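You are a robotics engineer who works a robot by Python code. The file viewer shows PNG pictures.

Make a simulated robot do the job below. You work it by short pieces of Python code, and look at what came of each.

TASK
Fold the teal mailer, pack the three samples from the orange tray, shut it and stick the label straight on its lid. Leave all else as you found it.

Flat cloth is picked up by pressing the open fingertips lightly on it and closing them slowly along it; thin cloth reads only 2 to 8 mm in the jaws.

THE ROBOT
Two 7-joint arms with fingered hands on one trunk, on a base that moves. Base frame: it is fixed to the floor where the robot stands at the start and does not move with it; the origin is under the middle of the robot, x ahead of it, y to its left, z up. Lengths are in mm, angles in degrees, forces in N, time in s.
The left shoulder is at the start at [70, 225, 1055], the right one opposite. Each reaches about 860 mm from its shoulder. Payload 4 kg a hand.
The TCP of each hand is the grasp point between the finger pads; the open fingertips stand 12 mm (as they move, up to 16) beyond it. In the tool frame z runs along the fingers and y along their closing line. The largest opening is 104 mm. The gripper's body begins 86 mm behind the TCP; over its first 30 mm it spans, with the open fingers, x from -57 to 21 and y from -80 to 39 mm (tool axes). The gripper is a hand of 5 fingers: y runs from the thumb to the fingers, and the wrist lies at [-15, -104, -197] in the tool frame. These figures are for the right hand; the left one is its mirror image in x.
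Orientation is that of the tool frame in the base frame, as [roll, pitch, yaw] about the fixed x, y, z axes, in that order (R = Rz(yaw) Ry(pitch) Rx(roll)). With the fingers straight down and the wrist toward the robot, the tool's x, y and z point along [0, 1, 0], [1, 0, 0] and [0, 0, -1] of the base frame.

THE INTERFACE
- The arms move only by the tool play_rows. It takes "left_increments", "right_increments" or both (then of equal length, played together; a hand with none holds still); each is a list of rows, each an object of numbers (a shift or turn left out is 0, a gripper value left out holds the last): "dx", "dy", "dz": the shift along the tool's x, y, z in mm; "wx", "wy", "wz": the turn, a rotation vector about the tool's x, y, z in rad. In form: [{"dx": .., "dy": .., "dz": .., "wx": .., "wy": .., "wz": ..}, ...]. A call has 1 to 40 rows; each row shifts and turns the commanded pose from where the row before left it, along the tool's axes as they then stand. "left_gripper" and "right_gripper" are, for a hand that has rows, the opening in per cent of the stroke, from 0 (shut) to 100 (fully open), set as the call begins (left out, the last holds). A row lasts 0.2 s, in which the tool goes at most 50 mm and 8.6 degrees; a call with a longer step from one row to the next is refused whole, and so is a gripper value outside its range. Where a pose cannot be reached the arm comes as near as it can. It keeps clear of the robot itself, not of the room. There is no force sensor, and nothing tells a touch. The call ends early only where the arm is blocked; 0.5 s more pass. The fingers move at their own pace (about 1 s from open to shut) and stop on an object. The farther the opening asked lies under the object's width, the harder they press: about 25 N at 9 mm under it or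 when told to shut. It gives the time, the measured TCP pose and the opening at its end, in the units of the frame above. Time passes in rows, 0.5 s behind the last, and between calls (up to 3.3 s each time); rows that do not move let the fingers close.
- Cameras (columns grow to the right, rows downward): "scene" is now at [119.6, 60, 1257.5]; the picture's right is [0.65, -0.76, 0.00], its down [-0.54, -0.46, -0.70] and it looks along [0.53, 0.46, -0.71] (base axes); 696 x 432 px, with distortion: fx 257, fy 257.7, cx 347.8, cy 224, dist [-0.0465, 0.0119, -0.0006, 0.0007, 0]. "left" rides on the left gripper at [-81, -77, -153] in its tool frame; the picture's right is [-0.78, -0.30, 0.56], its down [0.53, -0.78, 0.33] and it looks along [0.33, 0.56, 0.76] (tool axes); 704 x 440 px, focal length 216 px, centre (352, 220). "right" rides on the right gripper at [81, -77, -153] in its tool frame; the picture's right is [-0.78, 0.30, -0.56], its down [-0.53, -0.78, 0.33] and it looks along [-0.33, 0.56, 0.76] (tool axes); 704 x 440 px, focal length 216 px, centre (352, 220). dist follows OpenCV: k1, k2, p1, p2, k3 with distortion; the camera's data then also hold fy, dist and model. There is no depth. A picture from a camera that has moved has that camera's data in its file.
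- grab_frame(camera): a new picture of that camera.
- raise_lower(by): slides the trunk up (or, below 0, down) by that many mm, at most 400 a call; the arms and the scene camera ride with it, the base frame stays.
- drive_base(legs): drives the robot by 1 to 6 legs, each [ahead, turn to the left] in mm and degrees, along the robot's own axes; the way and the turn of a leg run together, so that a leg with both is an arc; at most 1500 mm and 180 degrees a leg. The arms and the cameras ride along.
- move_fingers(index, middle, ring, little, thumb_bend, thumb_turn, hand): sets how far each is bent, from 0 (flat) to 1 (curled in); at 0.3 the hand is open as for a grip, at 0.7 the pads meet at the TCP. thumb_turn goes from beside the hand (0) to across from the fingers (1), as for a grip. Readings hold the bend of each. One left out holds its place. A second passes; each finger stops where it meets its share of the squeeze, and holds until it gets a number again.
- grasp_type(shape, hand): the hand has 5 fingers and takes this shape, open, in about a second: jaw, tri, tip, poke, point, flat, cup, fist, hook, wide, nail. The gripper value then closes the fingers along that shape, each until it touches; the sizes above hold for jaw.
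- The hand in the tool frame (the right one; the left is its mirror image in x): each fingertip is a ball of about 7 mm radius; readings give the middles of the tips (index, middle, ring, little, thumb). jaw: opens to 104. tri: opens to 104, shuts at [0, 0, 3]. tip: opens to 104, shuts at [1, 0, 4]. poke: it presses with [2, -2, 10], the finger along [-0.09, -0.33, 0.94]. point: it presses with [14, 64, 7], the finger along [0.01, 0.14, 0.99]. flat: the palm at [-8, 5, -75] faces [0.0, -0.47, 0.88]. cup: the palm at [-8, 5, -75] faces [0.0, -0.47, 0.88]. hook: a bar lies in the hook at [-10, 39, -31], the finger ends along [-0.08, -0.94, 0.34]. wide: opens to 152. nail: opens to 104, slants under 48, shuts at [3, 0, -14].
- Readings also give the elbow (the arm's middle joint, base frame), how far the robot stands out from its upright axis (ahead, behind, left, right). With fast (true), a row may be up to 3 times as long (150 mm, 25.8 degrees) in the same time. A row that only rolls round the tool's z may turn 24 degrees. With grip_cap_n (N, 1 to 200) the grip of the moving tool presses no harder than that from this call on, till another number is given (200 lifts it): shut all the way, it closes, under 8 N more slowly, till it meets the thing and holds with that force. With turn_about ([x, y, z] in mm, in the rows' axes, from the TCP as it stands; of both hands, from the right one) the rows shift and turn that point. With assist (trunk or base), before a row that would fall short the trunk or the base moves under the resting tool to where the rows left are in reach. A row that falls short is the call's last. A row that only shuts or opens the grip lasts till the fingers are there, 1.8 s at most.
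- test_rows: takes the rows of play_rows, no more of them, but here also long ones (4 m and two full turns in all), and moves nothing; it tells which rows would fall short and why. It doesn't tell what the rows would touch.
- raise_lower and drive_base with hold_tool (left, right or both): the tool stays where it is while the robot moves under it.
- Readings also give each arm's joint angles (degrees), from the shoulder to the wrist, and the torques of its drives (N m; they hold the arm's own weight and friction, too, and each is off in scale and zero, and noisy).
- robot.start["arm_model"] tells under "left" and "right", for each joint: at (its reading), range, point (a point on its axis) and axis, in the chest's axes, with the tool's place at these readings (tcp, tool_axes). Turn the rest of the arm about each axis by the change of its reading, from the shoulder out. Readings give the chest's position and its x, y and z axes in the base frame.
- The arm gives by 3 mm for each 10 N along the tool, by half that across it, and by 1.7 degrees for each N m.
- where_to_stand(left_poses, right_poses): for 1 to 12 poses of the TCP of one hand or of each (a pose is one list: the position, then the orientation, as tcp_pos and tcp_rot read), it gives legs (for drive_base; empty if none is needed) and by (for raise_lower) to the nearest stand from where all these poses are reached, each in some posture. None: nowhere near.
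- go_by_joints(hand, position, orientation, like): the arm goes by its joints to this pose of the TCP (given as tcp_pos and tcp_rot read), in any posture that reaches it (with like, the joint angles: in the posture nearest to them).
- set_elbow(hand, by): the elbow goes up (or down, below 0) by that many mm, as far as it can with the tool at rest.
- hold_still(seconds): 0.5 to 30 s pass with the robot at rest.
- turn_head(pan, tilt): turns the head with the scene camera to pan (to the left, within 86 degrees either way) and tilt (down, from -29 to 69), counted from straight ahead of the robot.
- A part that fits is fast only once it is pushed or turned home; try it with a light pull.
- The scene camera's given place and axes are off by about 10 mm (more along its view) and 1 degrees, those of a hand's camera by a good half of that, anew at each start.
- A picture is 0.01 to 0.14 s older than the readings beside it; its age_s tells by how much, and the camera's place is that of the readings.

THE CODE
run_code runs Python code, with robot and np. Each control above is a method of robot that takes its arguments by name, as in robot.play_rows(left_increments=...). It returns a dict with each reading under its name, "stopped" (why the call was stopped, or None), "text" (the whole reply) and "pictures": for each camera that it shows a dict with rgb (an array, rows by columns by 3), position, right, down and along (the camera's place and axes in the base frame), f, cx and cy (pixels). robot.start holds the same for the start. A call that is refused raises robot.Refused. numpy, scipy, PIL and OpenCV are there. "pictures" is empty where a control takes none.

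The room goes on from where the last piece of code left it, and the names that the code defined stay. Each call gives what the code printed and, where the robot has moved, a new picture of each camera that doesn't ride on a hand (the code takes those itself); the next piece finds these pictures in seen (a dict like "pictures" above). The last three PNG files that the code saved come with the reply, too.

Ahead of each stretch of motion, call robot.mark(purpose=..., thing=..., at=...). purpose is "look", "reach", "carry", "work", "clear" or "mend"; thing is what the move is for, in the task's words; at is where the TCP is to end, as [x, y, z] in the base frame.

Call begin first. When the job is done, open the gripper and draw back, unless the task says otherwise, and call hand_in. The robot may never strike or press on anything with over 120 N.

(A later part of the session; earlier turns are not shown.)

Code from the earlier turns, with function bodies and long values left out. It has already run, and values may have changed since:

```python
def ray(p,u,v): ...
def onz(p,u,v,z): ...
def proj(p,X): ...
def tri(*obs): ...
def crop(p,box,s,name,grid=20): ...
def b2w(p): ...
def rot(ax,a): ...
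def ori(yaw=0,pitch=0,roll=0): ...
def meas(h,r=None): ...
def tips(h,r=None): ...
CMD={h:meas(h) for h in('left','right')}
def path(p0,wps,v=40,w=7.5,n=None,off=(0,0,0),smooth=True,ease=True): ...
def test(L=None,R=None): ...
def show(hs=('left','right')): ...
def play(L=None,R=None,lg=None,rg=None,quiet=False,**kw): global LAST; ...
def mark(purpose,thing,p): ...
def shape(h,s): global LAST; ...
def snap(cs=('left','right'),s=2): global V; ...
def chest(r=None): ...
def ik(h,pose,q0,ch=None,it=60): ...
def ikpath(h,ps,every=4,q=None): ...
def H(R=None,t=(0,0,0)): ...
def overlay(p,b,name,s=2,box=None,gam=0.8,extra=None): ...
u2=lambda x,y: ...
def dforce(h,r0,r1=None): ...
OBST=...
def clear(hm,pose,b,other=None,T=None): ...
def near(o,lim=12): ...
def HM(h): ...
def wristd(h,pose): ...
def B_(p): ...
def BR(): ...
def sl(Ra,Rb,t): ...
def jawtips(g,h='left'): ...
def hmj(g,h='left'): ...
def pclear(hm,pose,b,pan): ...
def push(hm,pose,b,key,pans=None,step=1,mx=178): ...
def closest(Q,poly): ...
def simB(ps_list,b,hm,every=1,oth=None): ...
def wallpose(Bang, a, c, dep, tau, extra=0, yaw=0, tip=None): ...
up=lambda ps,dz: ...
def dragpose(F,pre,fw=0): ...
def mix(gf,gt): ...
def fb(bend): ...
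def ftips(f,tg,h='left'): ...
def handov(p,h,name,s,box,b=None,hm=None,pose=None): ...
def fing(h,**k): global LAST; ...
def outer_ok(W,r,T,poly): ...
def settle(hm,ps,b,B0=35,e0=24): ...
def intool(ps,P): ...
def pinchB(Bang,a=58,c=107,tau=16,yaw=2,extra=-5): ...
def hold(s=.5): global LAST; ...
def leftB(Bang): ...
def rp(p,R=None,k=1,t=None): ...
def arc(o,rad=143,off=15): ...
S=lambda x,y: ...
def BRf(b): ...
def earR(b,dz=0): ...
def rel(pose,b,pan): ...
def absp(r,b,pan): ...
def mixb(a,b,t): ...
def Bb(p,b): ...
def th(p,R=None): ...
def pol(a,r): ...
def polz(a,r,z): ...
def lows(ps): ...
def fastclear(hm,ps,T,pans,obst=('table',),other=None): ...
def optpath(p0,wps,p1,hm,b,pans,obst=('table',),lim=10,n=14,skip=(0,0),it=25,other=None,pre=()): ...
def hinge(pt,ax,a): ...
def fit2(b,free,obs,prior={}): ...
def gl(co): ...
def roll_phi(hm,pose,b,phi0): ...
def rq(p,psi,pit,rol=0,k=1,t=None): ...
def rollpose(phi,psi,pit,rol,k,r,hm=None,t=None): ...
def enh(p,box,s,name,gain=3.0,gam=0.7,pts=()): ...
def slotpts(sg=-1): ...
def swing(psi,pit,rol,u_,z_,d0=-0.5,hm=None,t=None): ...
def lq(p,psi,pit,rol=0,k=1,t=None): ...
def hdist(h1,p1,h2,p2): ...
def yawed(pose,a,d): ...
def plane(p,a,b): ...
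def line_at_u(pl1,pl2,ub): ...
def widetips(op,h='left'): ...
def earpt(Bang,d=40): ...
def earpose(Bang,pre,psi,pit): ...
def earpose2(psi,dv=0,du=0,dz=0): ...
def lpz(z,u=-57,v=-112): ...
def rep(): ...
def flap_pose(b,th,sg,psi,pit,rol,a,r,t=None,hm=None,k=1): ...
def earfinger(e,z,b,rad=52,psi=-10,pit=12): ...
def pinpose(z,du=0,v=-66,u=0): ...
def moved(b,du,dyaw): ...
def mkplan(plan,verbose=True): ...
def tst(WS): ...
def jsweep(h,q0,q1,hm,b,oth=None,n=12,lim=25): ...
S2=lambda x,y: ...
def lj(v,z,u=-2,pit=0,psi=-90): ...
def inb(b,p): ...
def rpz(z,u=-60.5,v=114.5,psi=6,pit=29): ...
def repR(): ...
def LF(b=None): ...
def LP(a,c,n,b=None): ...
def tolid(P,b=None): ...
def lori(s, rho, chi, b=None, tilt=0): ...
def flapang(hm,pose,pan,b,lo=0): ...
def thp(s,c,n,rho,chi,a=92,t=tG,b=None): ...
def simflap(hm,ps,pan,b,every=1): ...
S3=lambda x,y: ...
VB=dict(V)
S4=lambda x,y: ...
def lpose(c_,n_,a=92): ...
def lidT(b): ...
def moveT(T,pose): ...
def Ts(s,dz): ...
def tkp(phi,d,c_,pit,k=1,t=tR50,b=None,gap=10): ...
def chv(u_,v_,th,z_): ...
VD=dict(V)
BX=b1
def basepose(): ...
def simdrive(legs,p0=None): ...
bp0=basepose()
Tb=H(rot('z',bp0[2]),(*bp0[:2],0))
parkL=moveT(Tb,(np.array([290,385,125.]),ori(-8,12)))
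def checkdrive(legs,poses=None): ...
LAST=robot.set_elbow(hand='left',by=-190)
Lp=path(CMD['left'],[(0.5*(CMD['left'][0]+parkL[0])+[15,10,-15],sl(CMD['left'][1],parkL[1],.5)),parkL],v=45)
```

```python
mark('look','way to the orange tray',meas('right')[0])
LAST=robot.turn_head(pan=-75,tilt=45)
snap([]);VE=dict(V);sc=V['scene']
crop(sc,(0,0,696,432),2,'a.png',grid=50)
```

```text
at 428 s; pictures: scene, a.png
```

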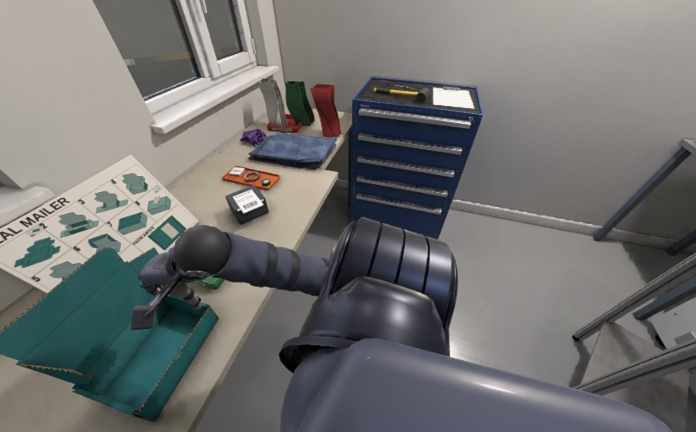

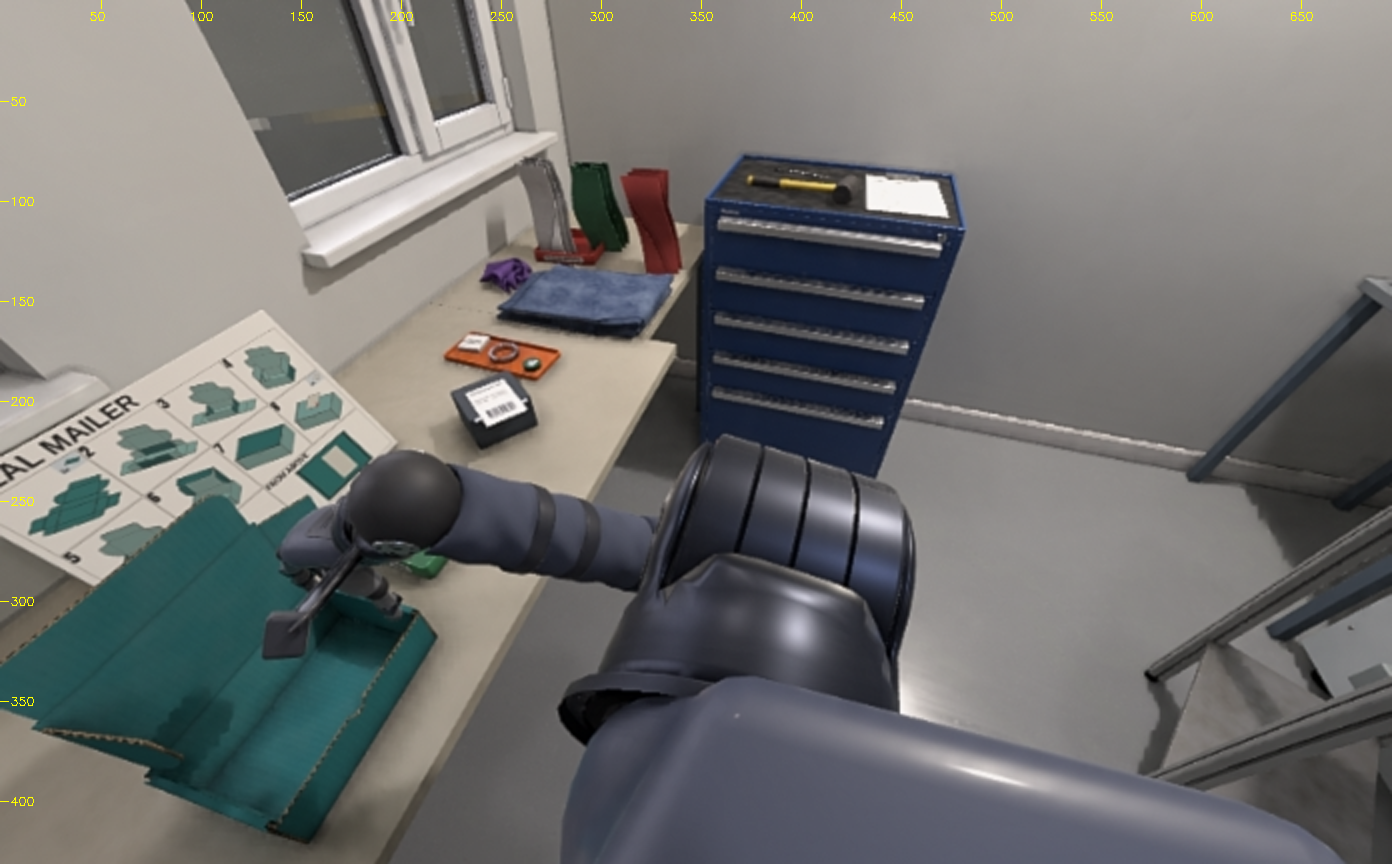

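```python
for nm_,q in [('shelf foot',(1152,677)),('shelf foot2',(1135,785)),('table2 foot',(1193,478)),('cab R foot',(877,478)),('wall',(1000,424))]: print(nm_,onz(sc,*u2(*q),-786).round())
print(tri((sc,*u2(706,200)),(VB['left'],681,270)),tri((sc,*u2(676,345)),(VB['left'],617,321)))
o_,d_=ray(sc,*u2(1390,690));print([(o_+d_*t).round() for t in (700,900,1100)])
```

```text
shelf foot [-1567. -1080.  -786.]
shelf foot2 [-1437.  -764.  -786.]
table2 foot [-1992. -2014.  -786.]
cab R foot [ -758. -1644.  -786.]
wall [-1267. -2127.  -786.]
(array([  -54.35208324, -1603.72107503,   182.83507769]), [10.3, 10.3]) (array([ -109.09995955, -1166.63458843,    -8.44414545]), [6.2, 6.2])
[array([-940., -463.,  270.]), array([-1080.,  -547.,   155.]), array([-1220.,  -631.,    39.])]
at 428 s; pictures: none, as the robot has not moved
```

```python
ps=simdrive([[0,-91],[360,0],[140,93]]);T_=H(rot('z',ps[-1][2]),(*ps[-1][:2],0))@np.linalg.inv(H(rot('z',ps[0][2]),(*ps[0][:2],0)))
mark('reach','three samples in the orange tray',moveT(T_,meas('right'))[0])
LAST=robot.drive_base(legs=[[0,-91],[360,0],[140,93]]);print(LAST['stopped'],LAST['time_s'],basepose())
LAST=robot.turn_head(pan=-8,tilt=48)
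for h in('left','right'): CMD[h]=meas(h)
show();print(chest()[0])
snap([]);VF=dict(V);sc=V['scene']
overlay(sc,BX,'a.png',2);overlay(V['right'],BX,'r.png',2)
```

```text
None 438.2 [-433.4000025  -529.98714491    3.01      ]
left tcp [-167.3 -128.9  125.4] err [0. 0. 0.] rot err [0. 0. 0.] open 74.5 jaw elbow [-616. -105.  350.]
   tips [[-123.9, -139.5, 131.3], [-122.3, -122.0, 130.9], [-121.0, -105.7, 134.9], [-124.4, -90.9, 147.1], [-210.3, -124.5, 113.5]]
   q [-65.7, 37.1, 40.0, 136.5, 56.0, -33.4, -6.0] tau [-3.69, 4.74, 3.88, 2.89, -0.01, 1.3, -0.03]
right tcp [  40.8 -756.3  217.2] err [0. 0. 0.] rot err [0. 0. 0.] open 74.4 jaw elbow [-285. -919.  191.]
   tips [[84.8, -749.0, 220.9], [84.6, -765.7, 220.7], [84.4, -782.8, 224.1], [83.0, -796.4, 237.9], [-1.8, -756.7, 206.4]]
   q [8.5, 31.0, -6.3, 137.1, 18.6, -92.8, 27.0] tau [7.44, 5.4, 3.54, 3.73, -0.52, 0.93, 0.09]
[-436.74656407 -532.42446427  468.5       ]
at 440 s; pictures: scene, a.png, r.png
```

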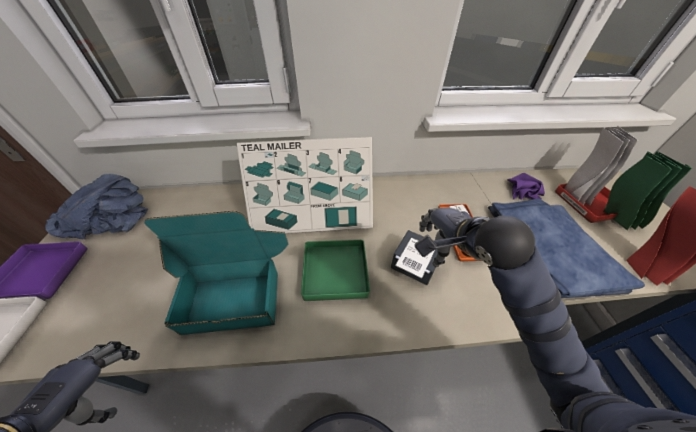

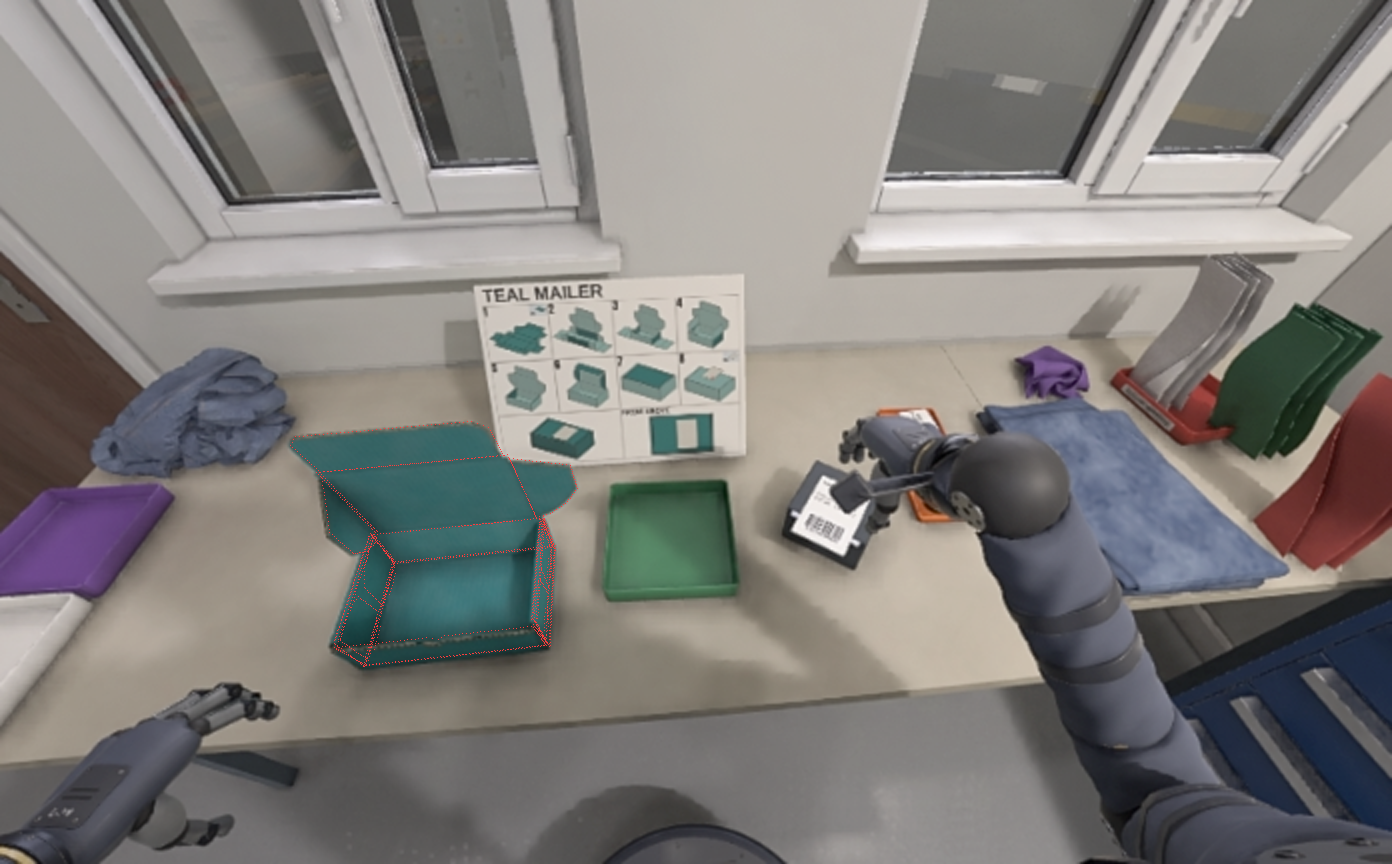

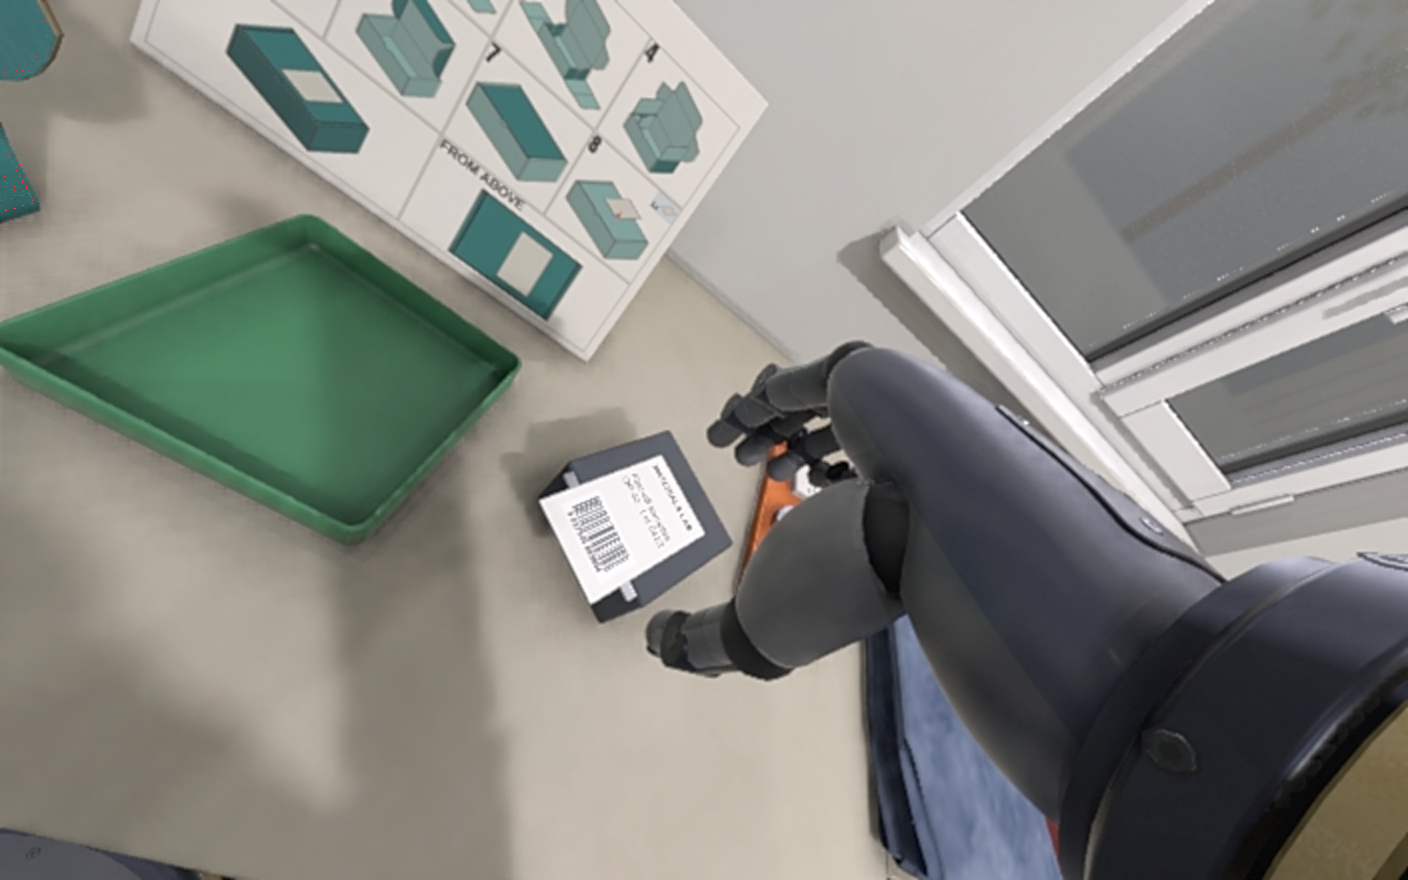

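```python
enh(VD['scene'],(585,165,670,240),12,'a.png',1.0,gam=1.0)
enh(VE['scene'],(215,158,290,196),14,'b.png',1.0,gam=1.0)
enh(VF['right'],(255,200,375,320),8,'c.png',1.0,gam=0.8)
```

```text
at 440 s; pictures: a.png, b.png, c.png
```

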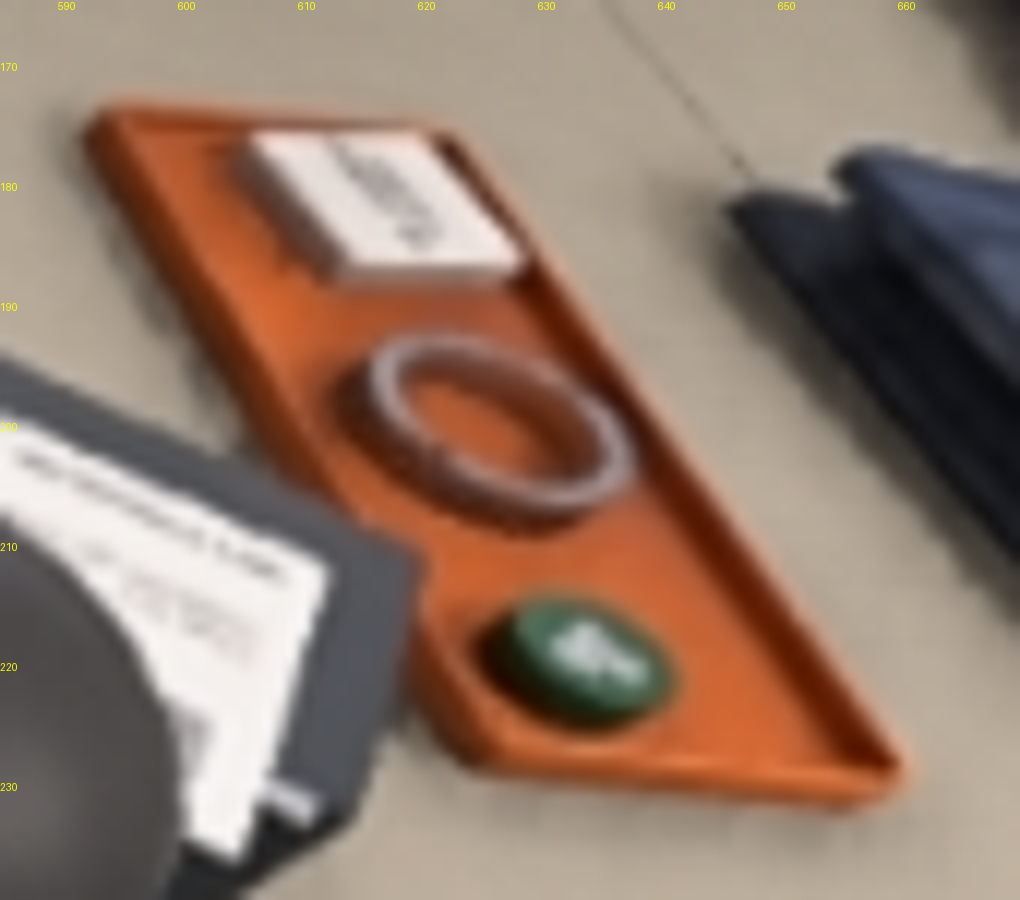

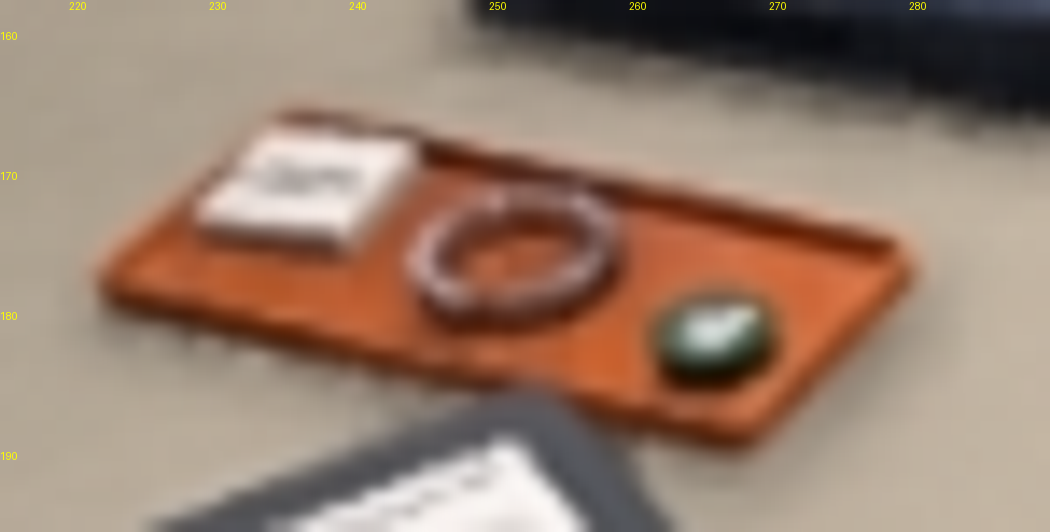

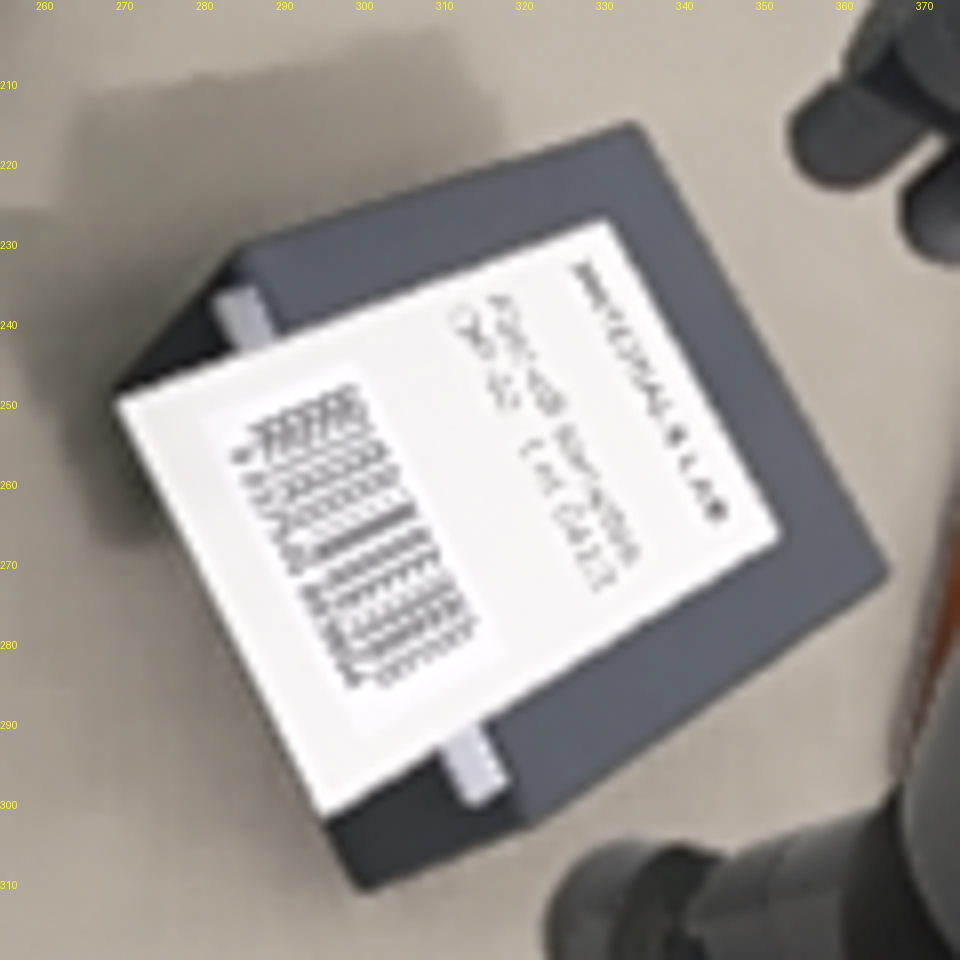

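```python
sD,sE=VD['scene'],VE['scene']
for nm_,a_,b_ in [('white BL',(605,175.3),(228.3,172.8)),('white BR',(619.5,175.3),(234.2,166.6)),('white FR',(628.5,186.3),(244.5,167.8)),('white FL',(613,186.5),(239,174.2)),('ring',(626.3,199.6),(251.2,175)),('disc',(634,219),(265.6,181.2)),('tray BL',(592,174),(221.3,177)),('tray FR',(660,229),(280,175)),('tray FL',(624,227),(268,188.5))]:
    print(nm_,onz(sD,*a_,12).round(),onz(sE,*b_,12).round())
sF=VF['scene']
for nm_,q in [('tray BL',(878,410)),('tray BR',(935,408)),('tray FL',(920,520))]: print(nm_,onz(sF,*u2(*q),10).round())
R3=VF['right']
for nm_,a_,b_ in [('FL',(269,249.5),(448,401)),('FR',(294.7,302),(462,434.5)),('BL',(330.3,226.8),(471,368.5)),('BR',(352.3,266.3),(484,397.5)),('disp top BL',(334,214.3),(471,354.5)),('disp top FL',(284.5,229.5),(451.5,383)),('roller L',(283.5,236),(452,388.5)),('disp top FR',(321,302.5),(471.5,430.5))]:
    X,e=tri((R3,*a_),(VB['right'],*b_));print(nm_,X.round(1),e)
```

```text
white BL [ 371. -990.   12.] [ 359. -977.   12.]
white BR [  376. -1047.    12.] [  364. -1031.    12.]
white FR [  319. -1050.    12.] [  310. -1036.    12.]
white FL [ 313. -990.   12.] [ 304. -982.   12.]
ring [  251. -1004.    12.] [ 246. -992.   12.]
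disc [ 165. -982.   12.] [ 159. -968.   12.]
tray BL [ 373. -941.   12.] [ 369. -939.   12.]
tray FR [  130. -1045.    12.] [  120. -1030.    12.]
tray FL [ 129. -929.   12.] [ 122. -923.   12.]
tray BL [ 374. -946.   10.]
tray BR [  372. -1058.    10.]
tray FL [ 126. -932.   10.]
FL [  90.1 -710.1   68.5] [1.4, 1.4]
FR [  44.3 -773.3   68.8] [2.1, 2.1]
BL [ 183.8 -778.6   69.5] [0.8, 0.8]
BR [ 138.7 -842.2   70. ] [1.8, 1.8]
disp top BL [ 216.7 -776.9   66.5] [0.6, 0.6]
disp top FL [ 128.7 -713.5   69. ] [0.0, 0.0]
roller L [ 118.4 -717.2   69.4] [0.4, 0.4]
disp top FR [  60.5 -810.1   66.7] [1.8, 1.8]
at 440 s; pictures: none, as the robot has not moved
```

```python
OBST['disp']=(np.array([45,-875,-4.]),np.array([220,-710,70.]))
hovD=(np.array([150,-975,95.]),ori(-8,6))
mark('reach','sample: green disc',hovD[0])
c0=chest()[0][2]
LAST=robot.raise_lower(by=-80);print(LAST['stopped'],chest()[0][2]-c0)
shape('right','tri')
for h in('left','right'): CMD[h]=meas(h)
Rp=path(CMD['right'],[(np.array([105,-900,128.]),ori(-6,8)),hovD],v=45)
for g in Rp: print(near(clear(HM('right'),g,BX),30))
play(R=Rp,rg=55)
print(LAST['right_fingertips'],LAST['right_bend'])
snap([]);VG=dict(V);overlay(V['right'],None,'r.png',2)
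```

```text
None -80.19999999999982
right tri [[8.9, 54.5, 4.4], [-8.6, 59.3, 3.6], [-25.0, -6.7, -51.2], [-35.9, -9.0, -57.9], [0.5, -59.1, 1.8]] [0.32, 0.3, 0.93, 0.93, 0.34, 0.97] 97.3
{}
{}
{}
{}
{}
{}
{}
t 444.6 rows 7 chest z 1174.4
left tcp [-167.5 -128.8   44.9] err [-0.7  0.5 -1.7] rot err [0. 0. 0.] open 74.5 jaw elbow [-616. -103.  266.]
   tips [[-124.1, -139.3, 50.8], [-122.5, -121.9, 50.4], [-121.2, -105.5, 54.4], [-124.6, -90.8, 66.6], [-210.4, -124.3, 33.0]]
   q [-65.8, 37.2, 40.0, 136.5, 56.0, -33.3, -6.1] tau [-3.07, 4.26, 3.77, 2.84, 0.0, 1.3, -0.02]
right tcp [ 149.9 -976.1   95.4] err [-0.1 -1.1  0.4] rot err [-0.1  0.5  0. ] open 58.0 tri elbow [-261. -966.  156.]
   tips [[187.1, -973.7, 94.6], [184.8, -990.0, 94.2], [134.6, -999.2, 149.2], [131.5, -1009.6, 155.2], [114.6, -971.4, 88.1]]
   q [15.5, 41.4, 7.9, 97.2, 34.5, -74.1, 8.9] tau [9.79, 10.41, 4.91, 4.9, -0.35, 0.99, 0.06]
[[7.5, 36.2, 4.3], [-8.9, 36.2, 4.7], [-25.2, -6.8, -54.6], [-36.0, -7.8, -60.7], [-0.3, -36.2, 3.8]] [0.48, 0.48, 0.95, 0.96, 0.47, 1.0]
at 445 s; pictures: scene, r.png
```

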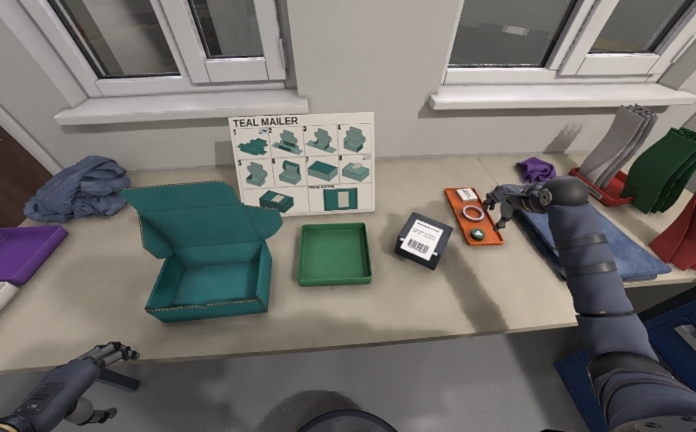

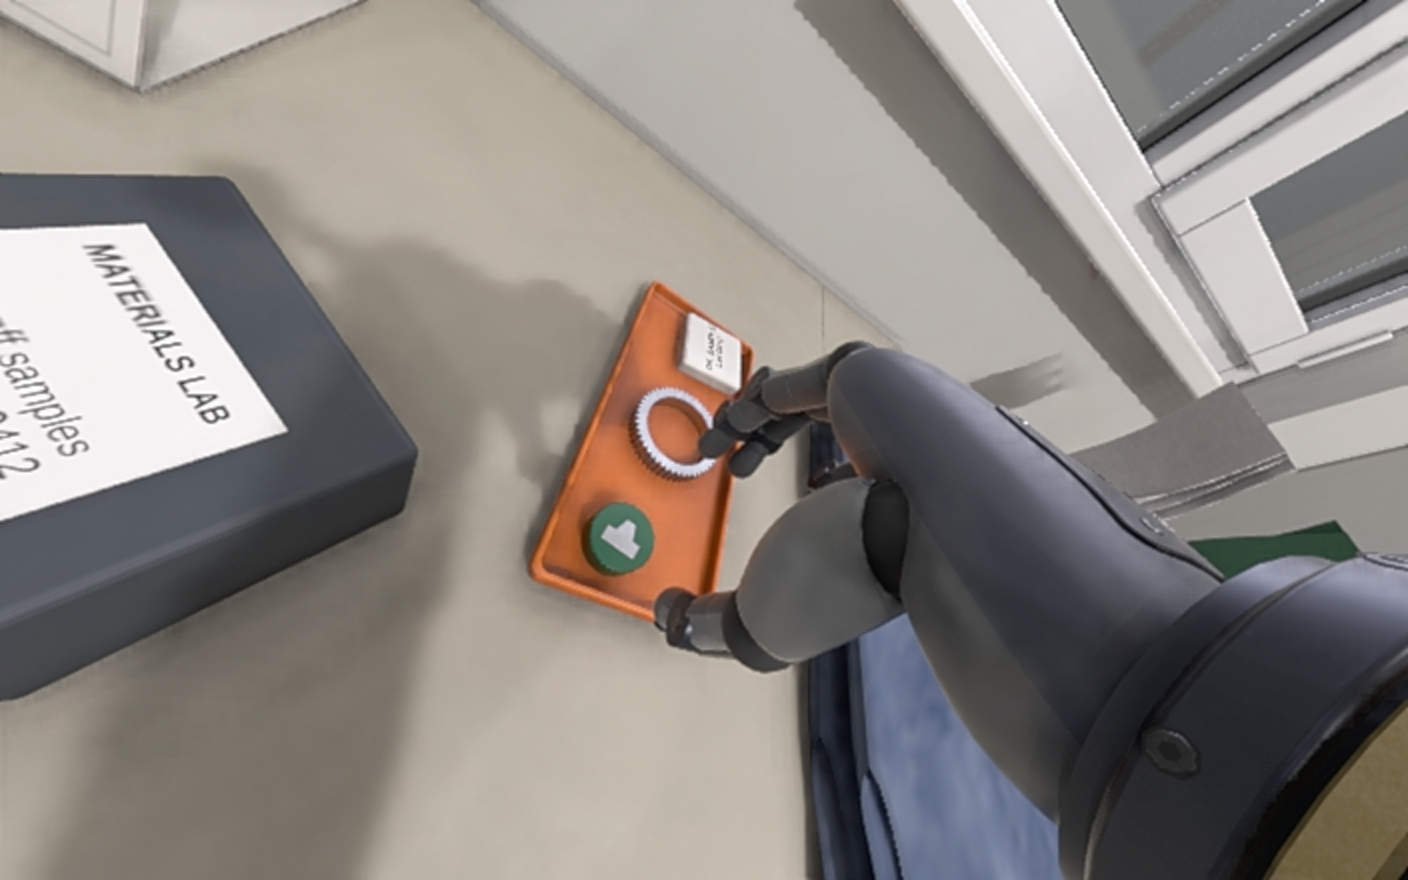

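```python
enh(V['right'],(255,130,395,320),5,'a.png',1.0,gam=0.9)
enh(V['scene'],(435,180,515,255),12,'b.png',1.0,gam=0.9)
enh(V['right'],(280,240,340,300),14,'c.png',1.0,gam=0.8)
```

```text
at 445 s; pictures: a.png, b.png, c.png
```

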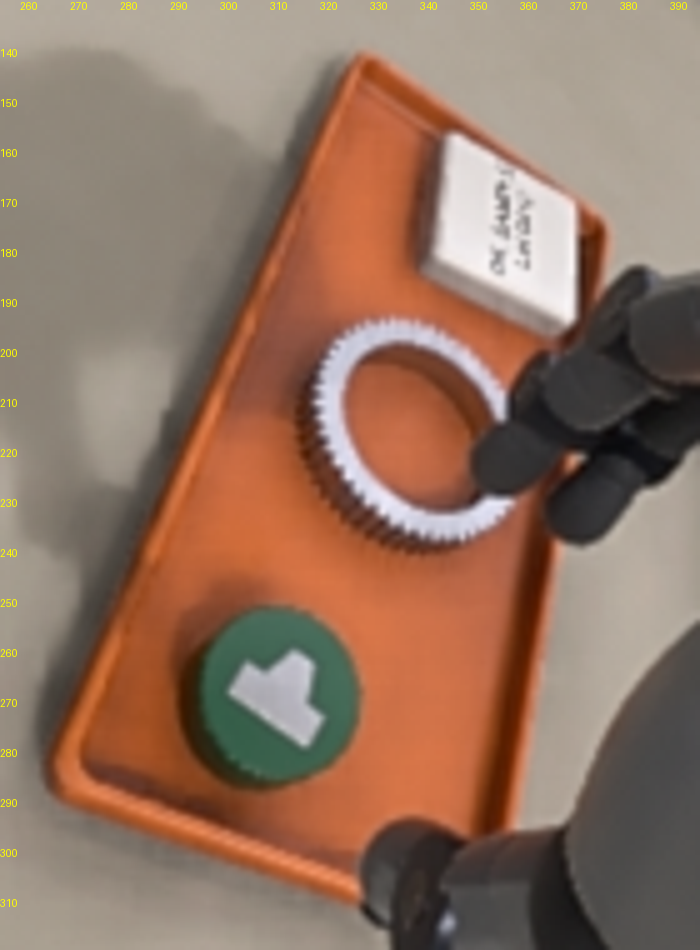

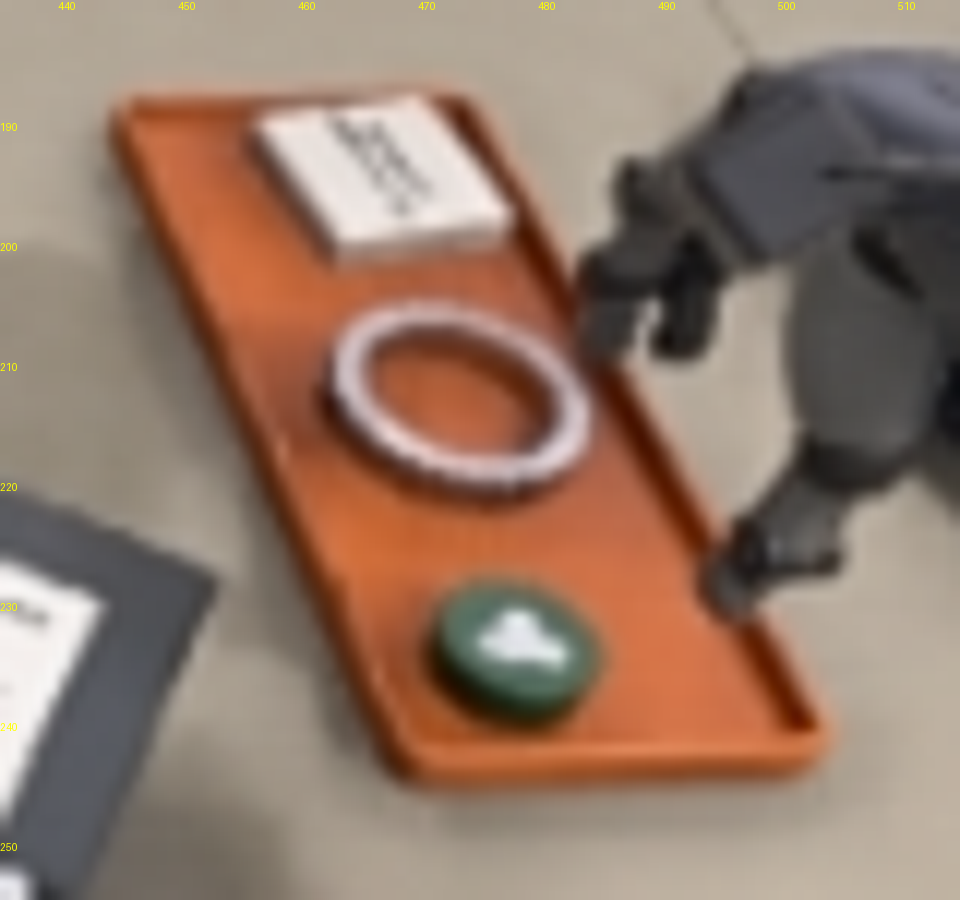

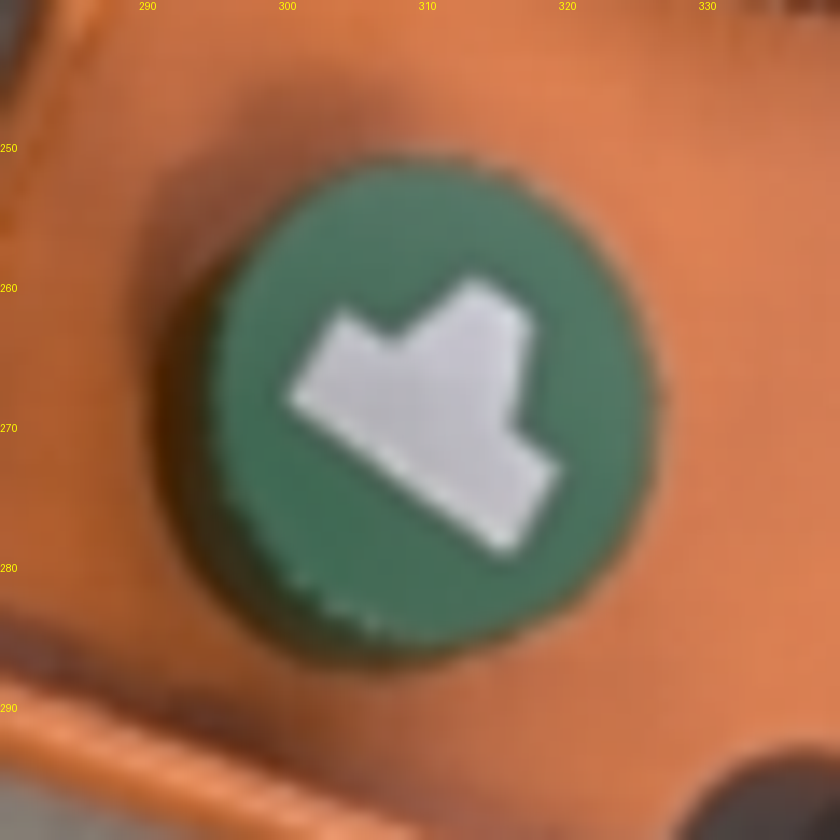

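```python
pr,sc=V['right'],V['scene']
def height(p,bot,top,z0=-1):
    Xb=onz(p,*bot,z0);o_,d_=ray(p,*top);t=((Xb-o_)[:2]@d_[:2])/(d_[:2]@d_[:2]);X=o_+t*d_;return Xb.round(1),X.round(1)
print('disc',height(pr,(306,270.3),(310.3,268)),tri((pr,310.3,268),(sc,477.4,232.9)))
print('white FL',height(pr,(337.5,184),(340,180.5)),tri((pr,340,180.5),(sc,462.3,199.5)))
print('ring',tri((pr,338.5,215.7),(sc,473,212)))
for z_ in (12,16):
    print(z_,'disc',[onz(pr,*q,z_).round(1) for q in [(310.3,268),(294.5,268),(326.5,268),(309.5,250.5),(310,285.5)]])
    print(z_,'ring',[onz(pr,*q,z_).round(1) for q in [(316.3,209),(333,193),(343,238),(352,203),(324,227)]])
    print(z_,'white',[onz(pr,*q,z_).round(1) for q in [(340,180.5),(344,155.5),(369.5,170.5),(369.5,193.5)]])
print('tray',[onz(pr,*q,9).round(1) for q in [(263,288),(327,138.5),(377.5,173),(326,309)]],[tri((pr,*a_),(sc,*b_)) for a_,b_ in [((263.5,287.5),(467.5,242.5)),((327,139),(443.7,187.5))]])
print('tips px',[proj(pr,t).round(1) for t in tips('right')])
```

```text
disc (array([ 165. , -973.4,   -1. ]), array([ 165. , -973.5,   10.5])) (array([ 164.51024941, -973.96913045,   10.51850535]), [0.7, 0.7])
white FL (array([ 315.4, -986.3,   -1. ]), array([ 315.9, -985.2,    8. ])) (array([ 305.96764722, -981.32175909,   16.8008266 ]), [0.4, 0.4])
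ring (array([ 241.50045729, -989.26094913,   21.42628617]), [0.6, 0.6])
12 disc [array([ 164.4, -972.9,   12. ]), array([ 158.2, -955.4,   12. ]), array([ 171.4, -992.7,   12. ]), array([ 183.9, -966.4,   12. ]), array([ 145.7, -977.7,   12. ])]
12 ring [array([ 242.4, -960.1,   12. ]), array([ 281.7, -977.4,   12. ]), array([  219.3, -1007.1,    12. ]), array([  283. , -1011.2,    12. ]), array([ 222.2, -976.8,   12. ])]
12 white [array([ 311.6, -983.5,   12. ]), array([ 368.5, -980.1,   12. ]), array([  373.1, -1034.9,    12. ]), array([  321.3, -1041. ,    12. ])]
16 disc [array([ 162.8, -971.4,   16. ]), array([ 156.7, -954.1,   16. ]), array([ 169.7, -990.8,   16. ]), array([ 182., -965.,   16.]), array([ 144.5, -976.1,   16. ])]
16 ring [array([ 239.4, -958.8,   16. ]), array([ 278. , -975.8,   16. ]), array([  216.8, -1004.9,    16. ]), array([  279.3, -1009. ,    16. ]), array([ 219.5, -975.2,   16. ])]
16 white [array([ 307.4, -981.8,   16. ]), array([ 363.3, -978.4,   16. ]), array([  367.8, -1032.2,    16. ]), array([  316.9, -1038.2,    16. ])]
tray [array([ 129.9, -932. ,    9. ]), array([ 385.2, -944.4,    9. ]), array([  384.3, -1055.4,     9. ]), array([  127.9, -1004.1,     9. ])] [(array([ 131.4040766 , -931.46482846,    8.8366665 ]), [1.2, 1.2]), (array([ 378.64362796, -943.52197677,   11.56740377]), [1.2, 1.2])]
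tips px [array([[356.3, 223.3]]), array([[369.5, 232.6]]), array([[426.8, 273.1]]), array([[445.6, 280.7]]), array([[336.6, 305.1]])]
at 445 s; pictures: none, as the robot has not moved
```

```python
dC=np.array([164.7,-973.5,0]);Rd=ori(-47,0)
gD=(dC+Rd[:,1]*1.0+[0,0,11.5],Rd)
Rp=path(CMD['right'],[up(gD,22)],v=30)
ikpath('right',Rp+[gD],every=3);test(R=Rp+[gD]);print(near(clear(HM('right'),gD,BX),40))
mark('reach','sample: green disc',gD[0])
play(R=Rp,rg=45)
print(LAST['right_fingertips'])
snap([]);VH=dict(V);pr=V['right']
ang=np.radians(np.arange(0,360,30));circ=[(dC+[20*np.cos(a),20*np.sin(a),11.5],'red') for a in ang]
tp_=[(t*(1,1,0)+(0,0,7),'yellow') for t in tips('right')[[0,1,4]]] if isinstance(tips('right'),np.ndarray) else [(np.array(tips('right')[i])*(1,1,0)+(0,0,7),'yellow') for i in (0,1,4)]
enh(pr,(270,190,410,340),6,'a.png',1.0,gam=0.8,pts=circ+tp_)
```

```text
0 [ 16.  41.   6.  97.  31. -74.  14.] 0.0 elbow [-258. -966.  155.]
3 [ 20.  36.   1.  94.  15. -80.  34.] 0.0 elbow [-237. -942.  144.]
6 [ 24.  32.  -3.  87.   4. -85.  47.] 0.0 elbow [-213. -918.  140.]
7 [ 23.  31.  -4.  85.   3. -82.  48.] 0.0 elbow [-218. -915.  135.]
8 rows: every row is in reach
right fingertips at the last pose, as now bent (base frame): [[1052.0, -522.0, 794.0], [1044.0, -537.0, 794.0], [999.0, -529.0, 853.0], [992.0, -538.0, 859.0], [986.0, -493.0, 795.0]]
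{'table': (3.3, 'middleT')}
t 446.3 rows 7 chest z 1174.4
left tcp [-167.3 -128.8   44.8] err [-0.5  0.6 -1.8] rot err [0.  0.  0.1] open 74.5 jaw elbow [-616. -103.  266.]
   tips [[-123.8, -139.2, 50.7], [-122.3, -121.8, 50.3], [-121.0, -105.4, 54.3], [-124.4, -90.6, 66.5], [-210.2, -124.4, 32.9]]
   q [-65.8, 37.2, 40.0, 136.5, 56.0, -33.3, -6.1] tau [-3.57, 4.98, 3.92, 2.95, 0.06, 1.32, -0.05]
right tcp [ 165.7 -974.9   31.9] err [ 0.4 -0.7 -1.6] rot err [ 0.1 -0.   0.1] open 46.7 tri elbow [-214. -901.  132.]
   tips [[192.7, -991.3, 28.0], [179.7, -1002.8, 28.1], [142.9, -986.7, 87.1], [133.2, -994.1, 92.5], [144.4, -952.5, 28.5]]
   q [23.9, 28.3, 1.1, 87.0, 1.0, -85.2, 43.2] tau [11.18, 7.86, 3.21, 5.28, -0.71, 0.69, 0.11]
[[8.5, 30.4, 3.9], [-8.9, 29.9, 3.7], [-24.6, -7.1, -55.2], [-36.8, -8.3, -60.6], [-0.3, -30.9, 3.5]]
at 446 s; pictures: scene, a.png
```

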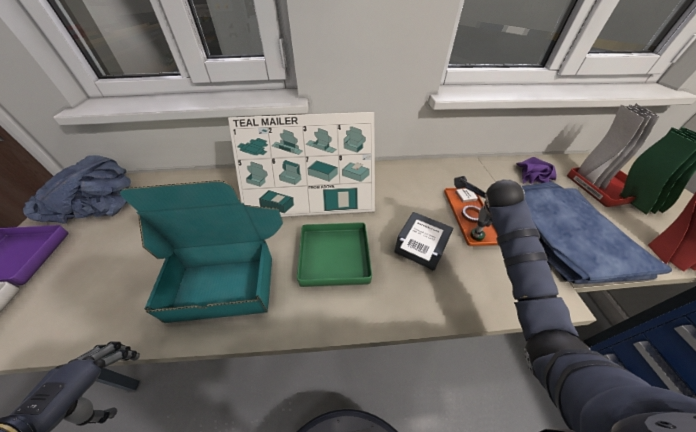

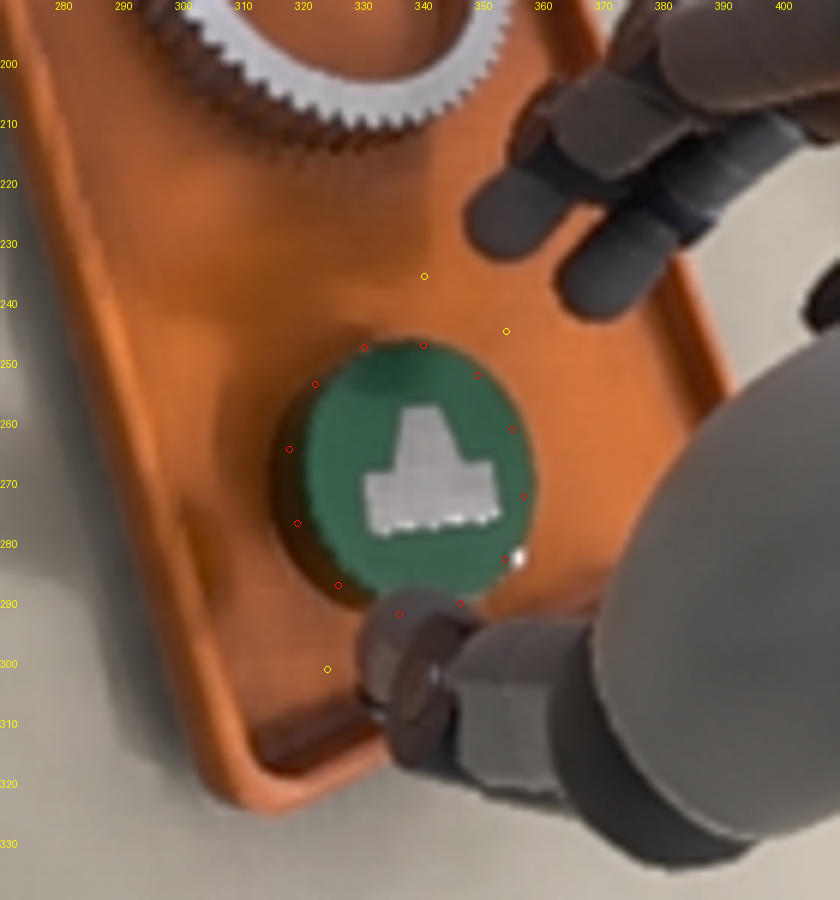

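```python
print(tri((pr,339.7,268.2),(VG['right'],310.3,268)),height(pr,(333.8,271.3),(339.7,268.2)),tri((pr,333.8,271.3),(VG['right'],306,270.3)))
enh(pr,(250,60,400,230),6,'a.png',1.0,gam=0.8)
```

```text
(array([ 164.22785571, -973.08269376,   13.45126245]), [0.7, 0.7]) (array([ 163.2, -975.4,   -1. ]), array([ 164.3, -975.5,   10.8])) (array([ 163.37512571, -972.01984212,    4.10214361]), [0.5, 0.5])
at 446 s; pictures: a.png
```

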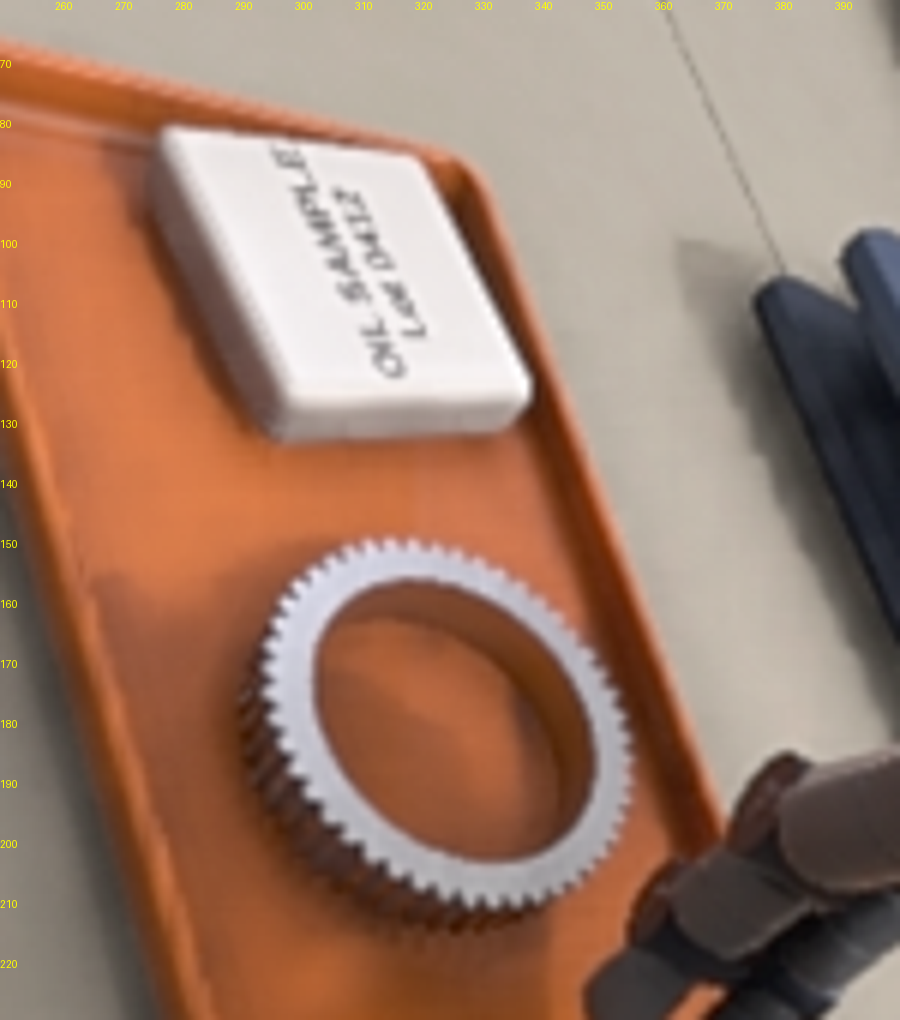

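```python
gD=(np.array([164.3,-974.3,12.8])+Rd[:,1]*0.8,Rd);rR1=LAST
play(R=path(CMD['right'],[gD],n=3),quiet=True);dforce('right',rR1);print(meas('right')[0].round(1),np.round(tips('right'),1))
play(R=[gD]*3,rg=0,grip_cap_n=12,quiet=True)
print(LAST['right_opening'],np.round(tips('right'),1),LAST['time_s'])
snap([]);enh(V['right'],(270,190,410,340),6,'a.png',1.0,gam=0.8)
for spot in [(5,60),(5,45),(25,20),(-20,50)]:
    for psi in (35,50,65):
        g=(B_((*spot,14)),ori(psi,0));q,e,el=ik('right',g,[40,-10,-70,70,10,-65,35],it=60);print(spot,psi,q.round(),round(e,1),near(clear(HM('right'),g,BX),25))
```

```text
right dF on hand [ 0.2 -0.6 -0.5] dtau [ 0.17 -0.51  0.01  0.36  0.01  0.01  0.04]
[ 163.9 -976.    13.4] [[  190.9  -992.4     9.5]
 [  177.9 -1003.9     9.7]
 [  141.1  -987.7    68.6]
 [  131.4  -995.2    74. ]
 [  142.6  -953.7     9.9]]
31.9 [[ 186.  -986.     9.7]
 [ 172.3 -998.1    8.9]
 [ 141.2 -987.2   76.1]
 [ 131.8 -995.    81.7]
 [ 146.4 -958.3   10.4]] 449.1
(5, 60) 35 [ 61. -23. -85.  42.  31. -57.  49.] 94.6 {'base': (2.5, 'middleT'), 'B': (16.5, 'middle1'), 'lid': (15.3, 'little1'), 'eBL': (20.4, 'index1'), 'dL': (8.4, 'index1'), 'oL': (23.4, 'index1'), 'sL': (18.7, 'index1'), 'iL': (16.4, 'index1'), 'table': (5.0, 'middleT')}
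(5, 60) 50 [ 61. -23. -83.  41.  41. -50.  29.] 66.3 {'base': (2.5, 'middleT'), 'B': (16.0, 'little1'), 'lid': (9.5, 'little1'), 'eBL': (14.3, 'index1'), 'dL': (6.1, 'index1'), 'oL': (17.3, 'index1'), 'sL': (13.1, 'index1'), 'iL': (10.3, 'index1'), 'table': (5.0, 'middleT')}
(5, 60) 65 [ 63. -23. -82.  37.  57. -46.   3.] 63.3 {'base': (2.5, 'middleT'), 'B': (13.6, 'little1'), 'lid': (7.2, 'little1'), 'eFL': (22.0, 'index2'), 'eBL': (10.4, 'index1'), 'dL': (4.6, 'middle1'), 'oL': (13.4, 'index1'), 'sL': (9.6, 'index1'), 'iL': (6.4, 'index1'), 'table': (5.0, 'middleT')}
(5, 45) 35 [ 59. -23. -83.  46.  29. -59.  49.] 54.0 {'base': (2.5, 'middleT'), 'B': (16.5, 'middle1'), 'lid': (15.3, 'little1'), 'dL': (22.3, 'index1'), 'table': (5.0, 'middleT')}
(5, 45) 50 [ 59. -23. -80.  46.  38. -52.  28.] 23.6 {'base': (2.5, 'middleT'), 'B': (16.0, 'little1'), 'lid': (9.5, 'little1'), 'dL': (18.4, 'index1'), 'table': (5.0, 'middleT')}
(5, 45) 65 [ 61. -23. -79.  42.  52. -48.   4.] 18.3 {'base': (2.5, 'middleT'), 'B': (13.6, 'little1'), 'lid': (7.2, 'little1'), 'dL': (18.2, 'index1'), 'sL': (24.5, 'index1'), 'iL': (21.4, 'index1'), 'table': (5.0, 'middleT')}
(25, 20) 35 [ 58. -23. -78.  48.  26. -59.  44.] 6.0 {'base': (2.5, 'middleT'), 'B': (-3.5, 'middle1'), 'lid': (-4.7, 'little1'), 'table': (5.0, 'middleT')}
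(25, 20) 50 [ 58. -21. -75.  48.  36. -54.  24.] 0.0 {'base': (2.5, 'middleT'), 'B': (-2.7, 'little1'), 'lid': (-10.4, 'little1'), 'table': (5.0, 'middleT')}
(25, 20) 65 [ 60. -21. -74.  44.  51. -50.  -0.] 0.0 {'base': (2.5, 'middleT'), 'B': (-5.5, 'little1'), 'lid': (-12.1, 'palm'), 'table': (5.0, 'middleT')}
(-20, 50) 35 [ 57. -23. -83.  51.  26. -62.  52.] 46.6 {'base': (2.5, 'middleT'), 'F': (16.5, 'thumb1'), 'table': (5.0, 'middleT')}
(-20, 50) 50 [ 57. -23. -80.  51.  33. -56.  32.] 13.2 {'base': (2.5, 'middleT'), 'F': (23.0, 'thumb1'), 'eBL': (24.9, 'index1'), 'sL': (23.1, 'index1'), 'iL': (20.3, 'index1'), 'table': (5.0, 'middleT')}
(-20, 50) 65 [ 58. -23. -78.  49.  46. -51.   9.] 1.9 {'base': (2.5, 'middleT'), 'eFL': (20.4, 'index1'), 'eBL': (20.5, 'middle1'), 'dL': (21.4, 'middle1'), 'oL': (23.4, 'index1'), 'sL': (19.5, 'index1'), 'iL': (16.4, 'index1'), 'table': (5.0, 'middleT')}
at 449 s; pictures: scene, a.png
```

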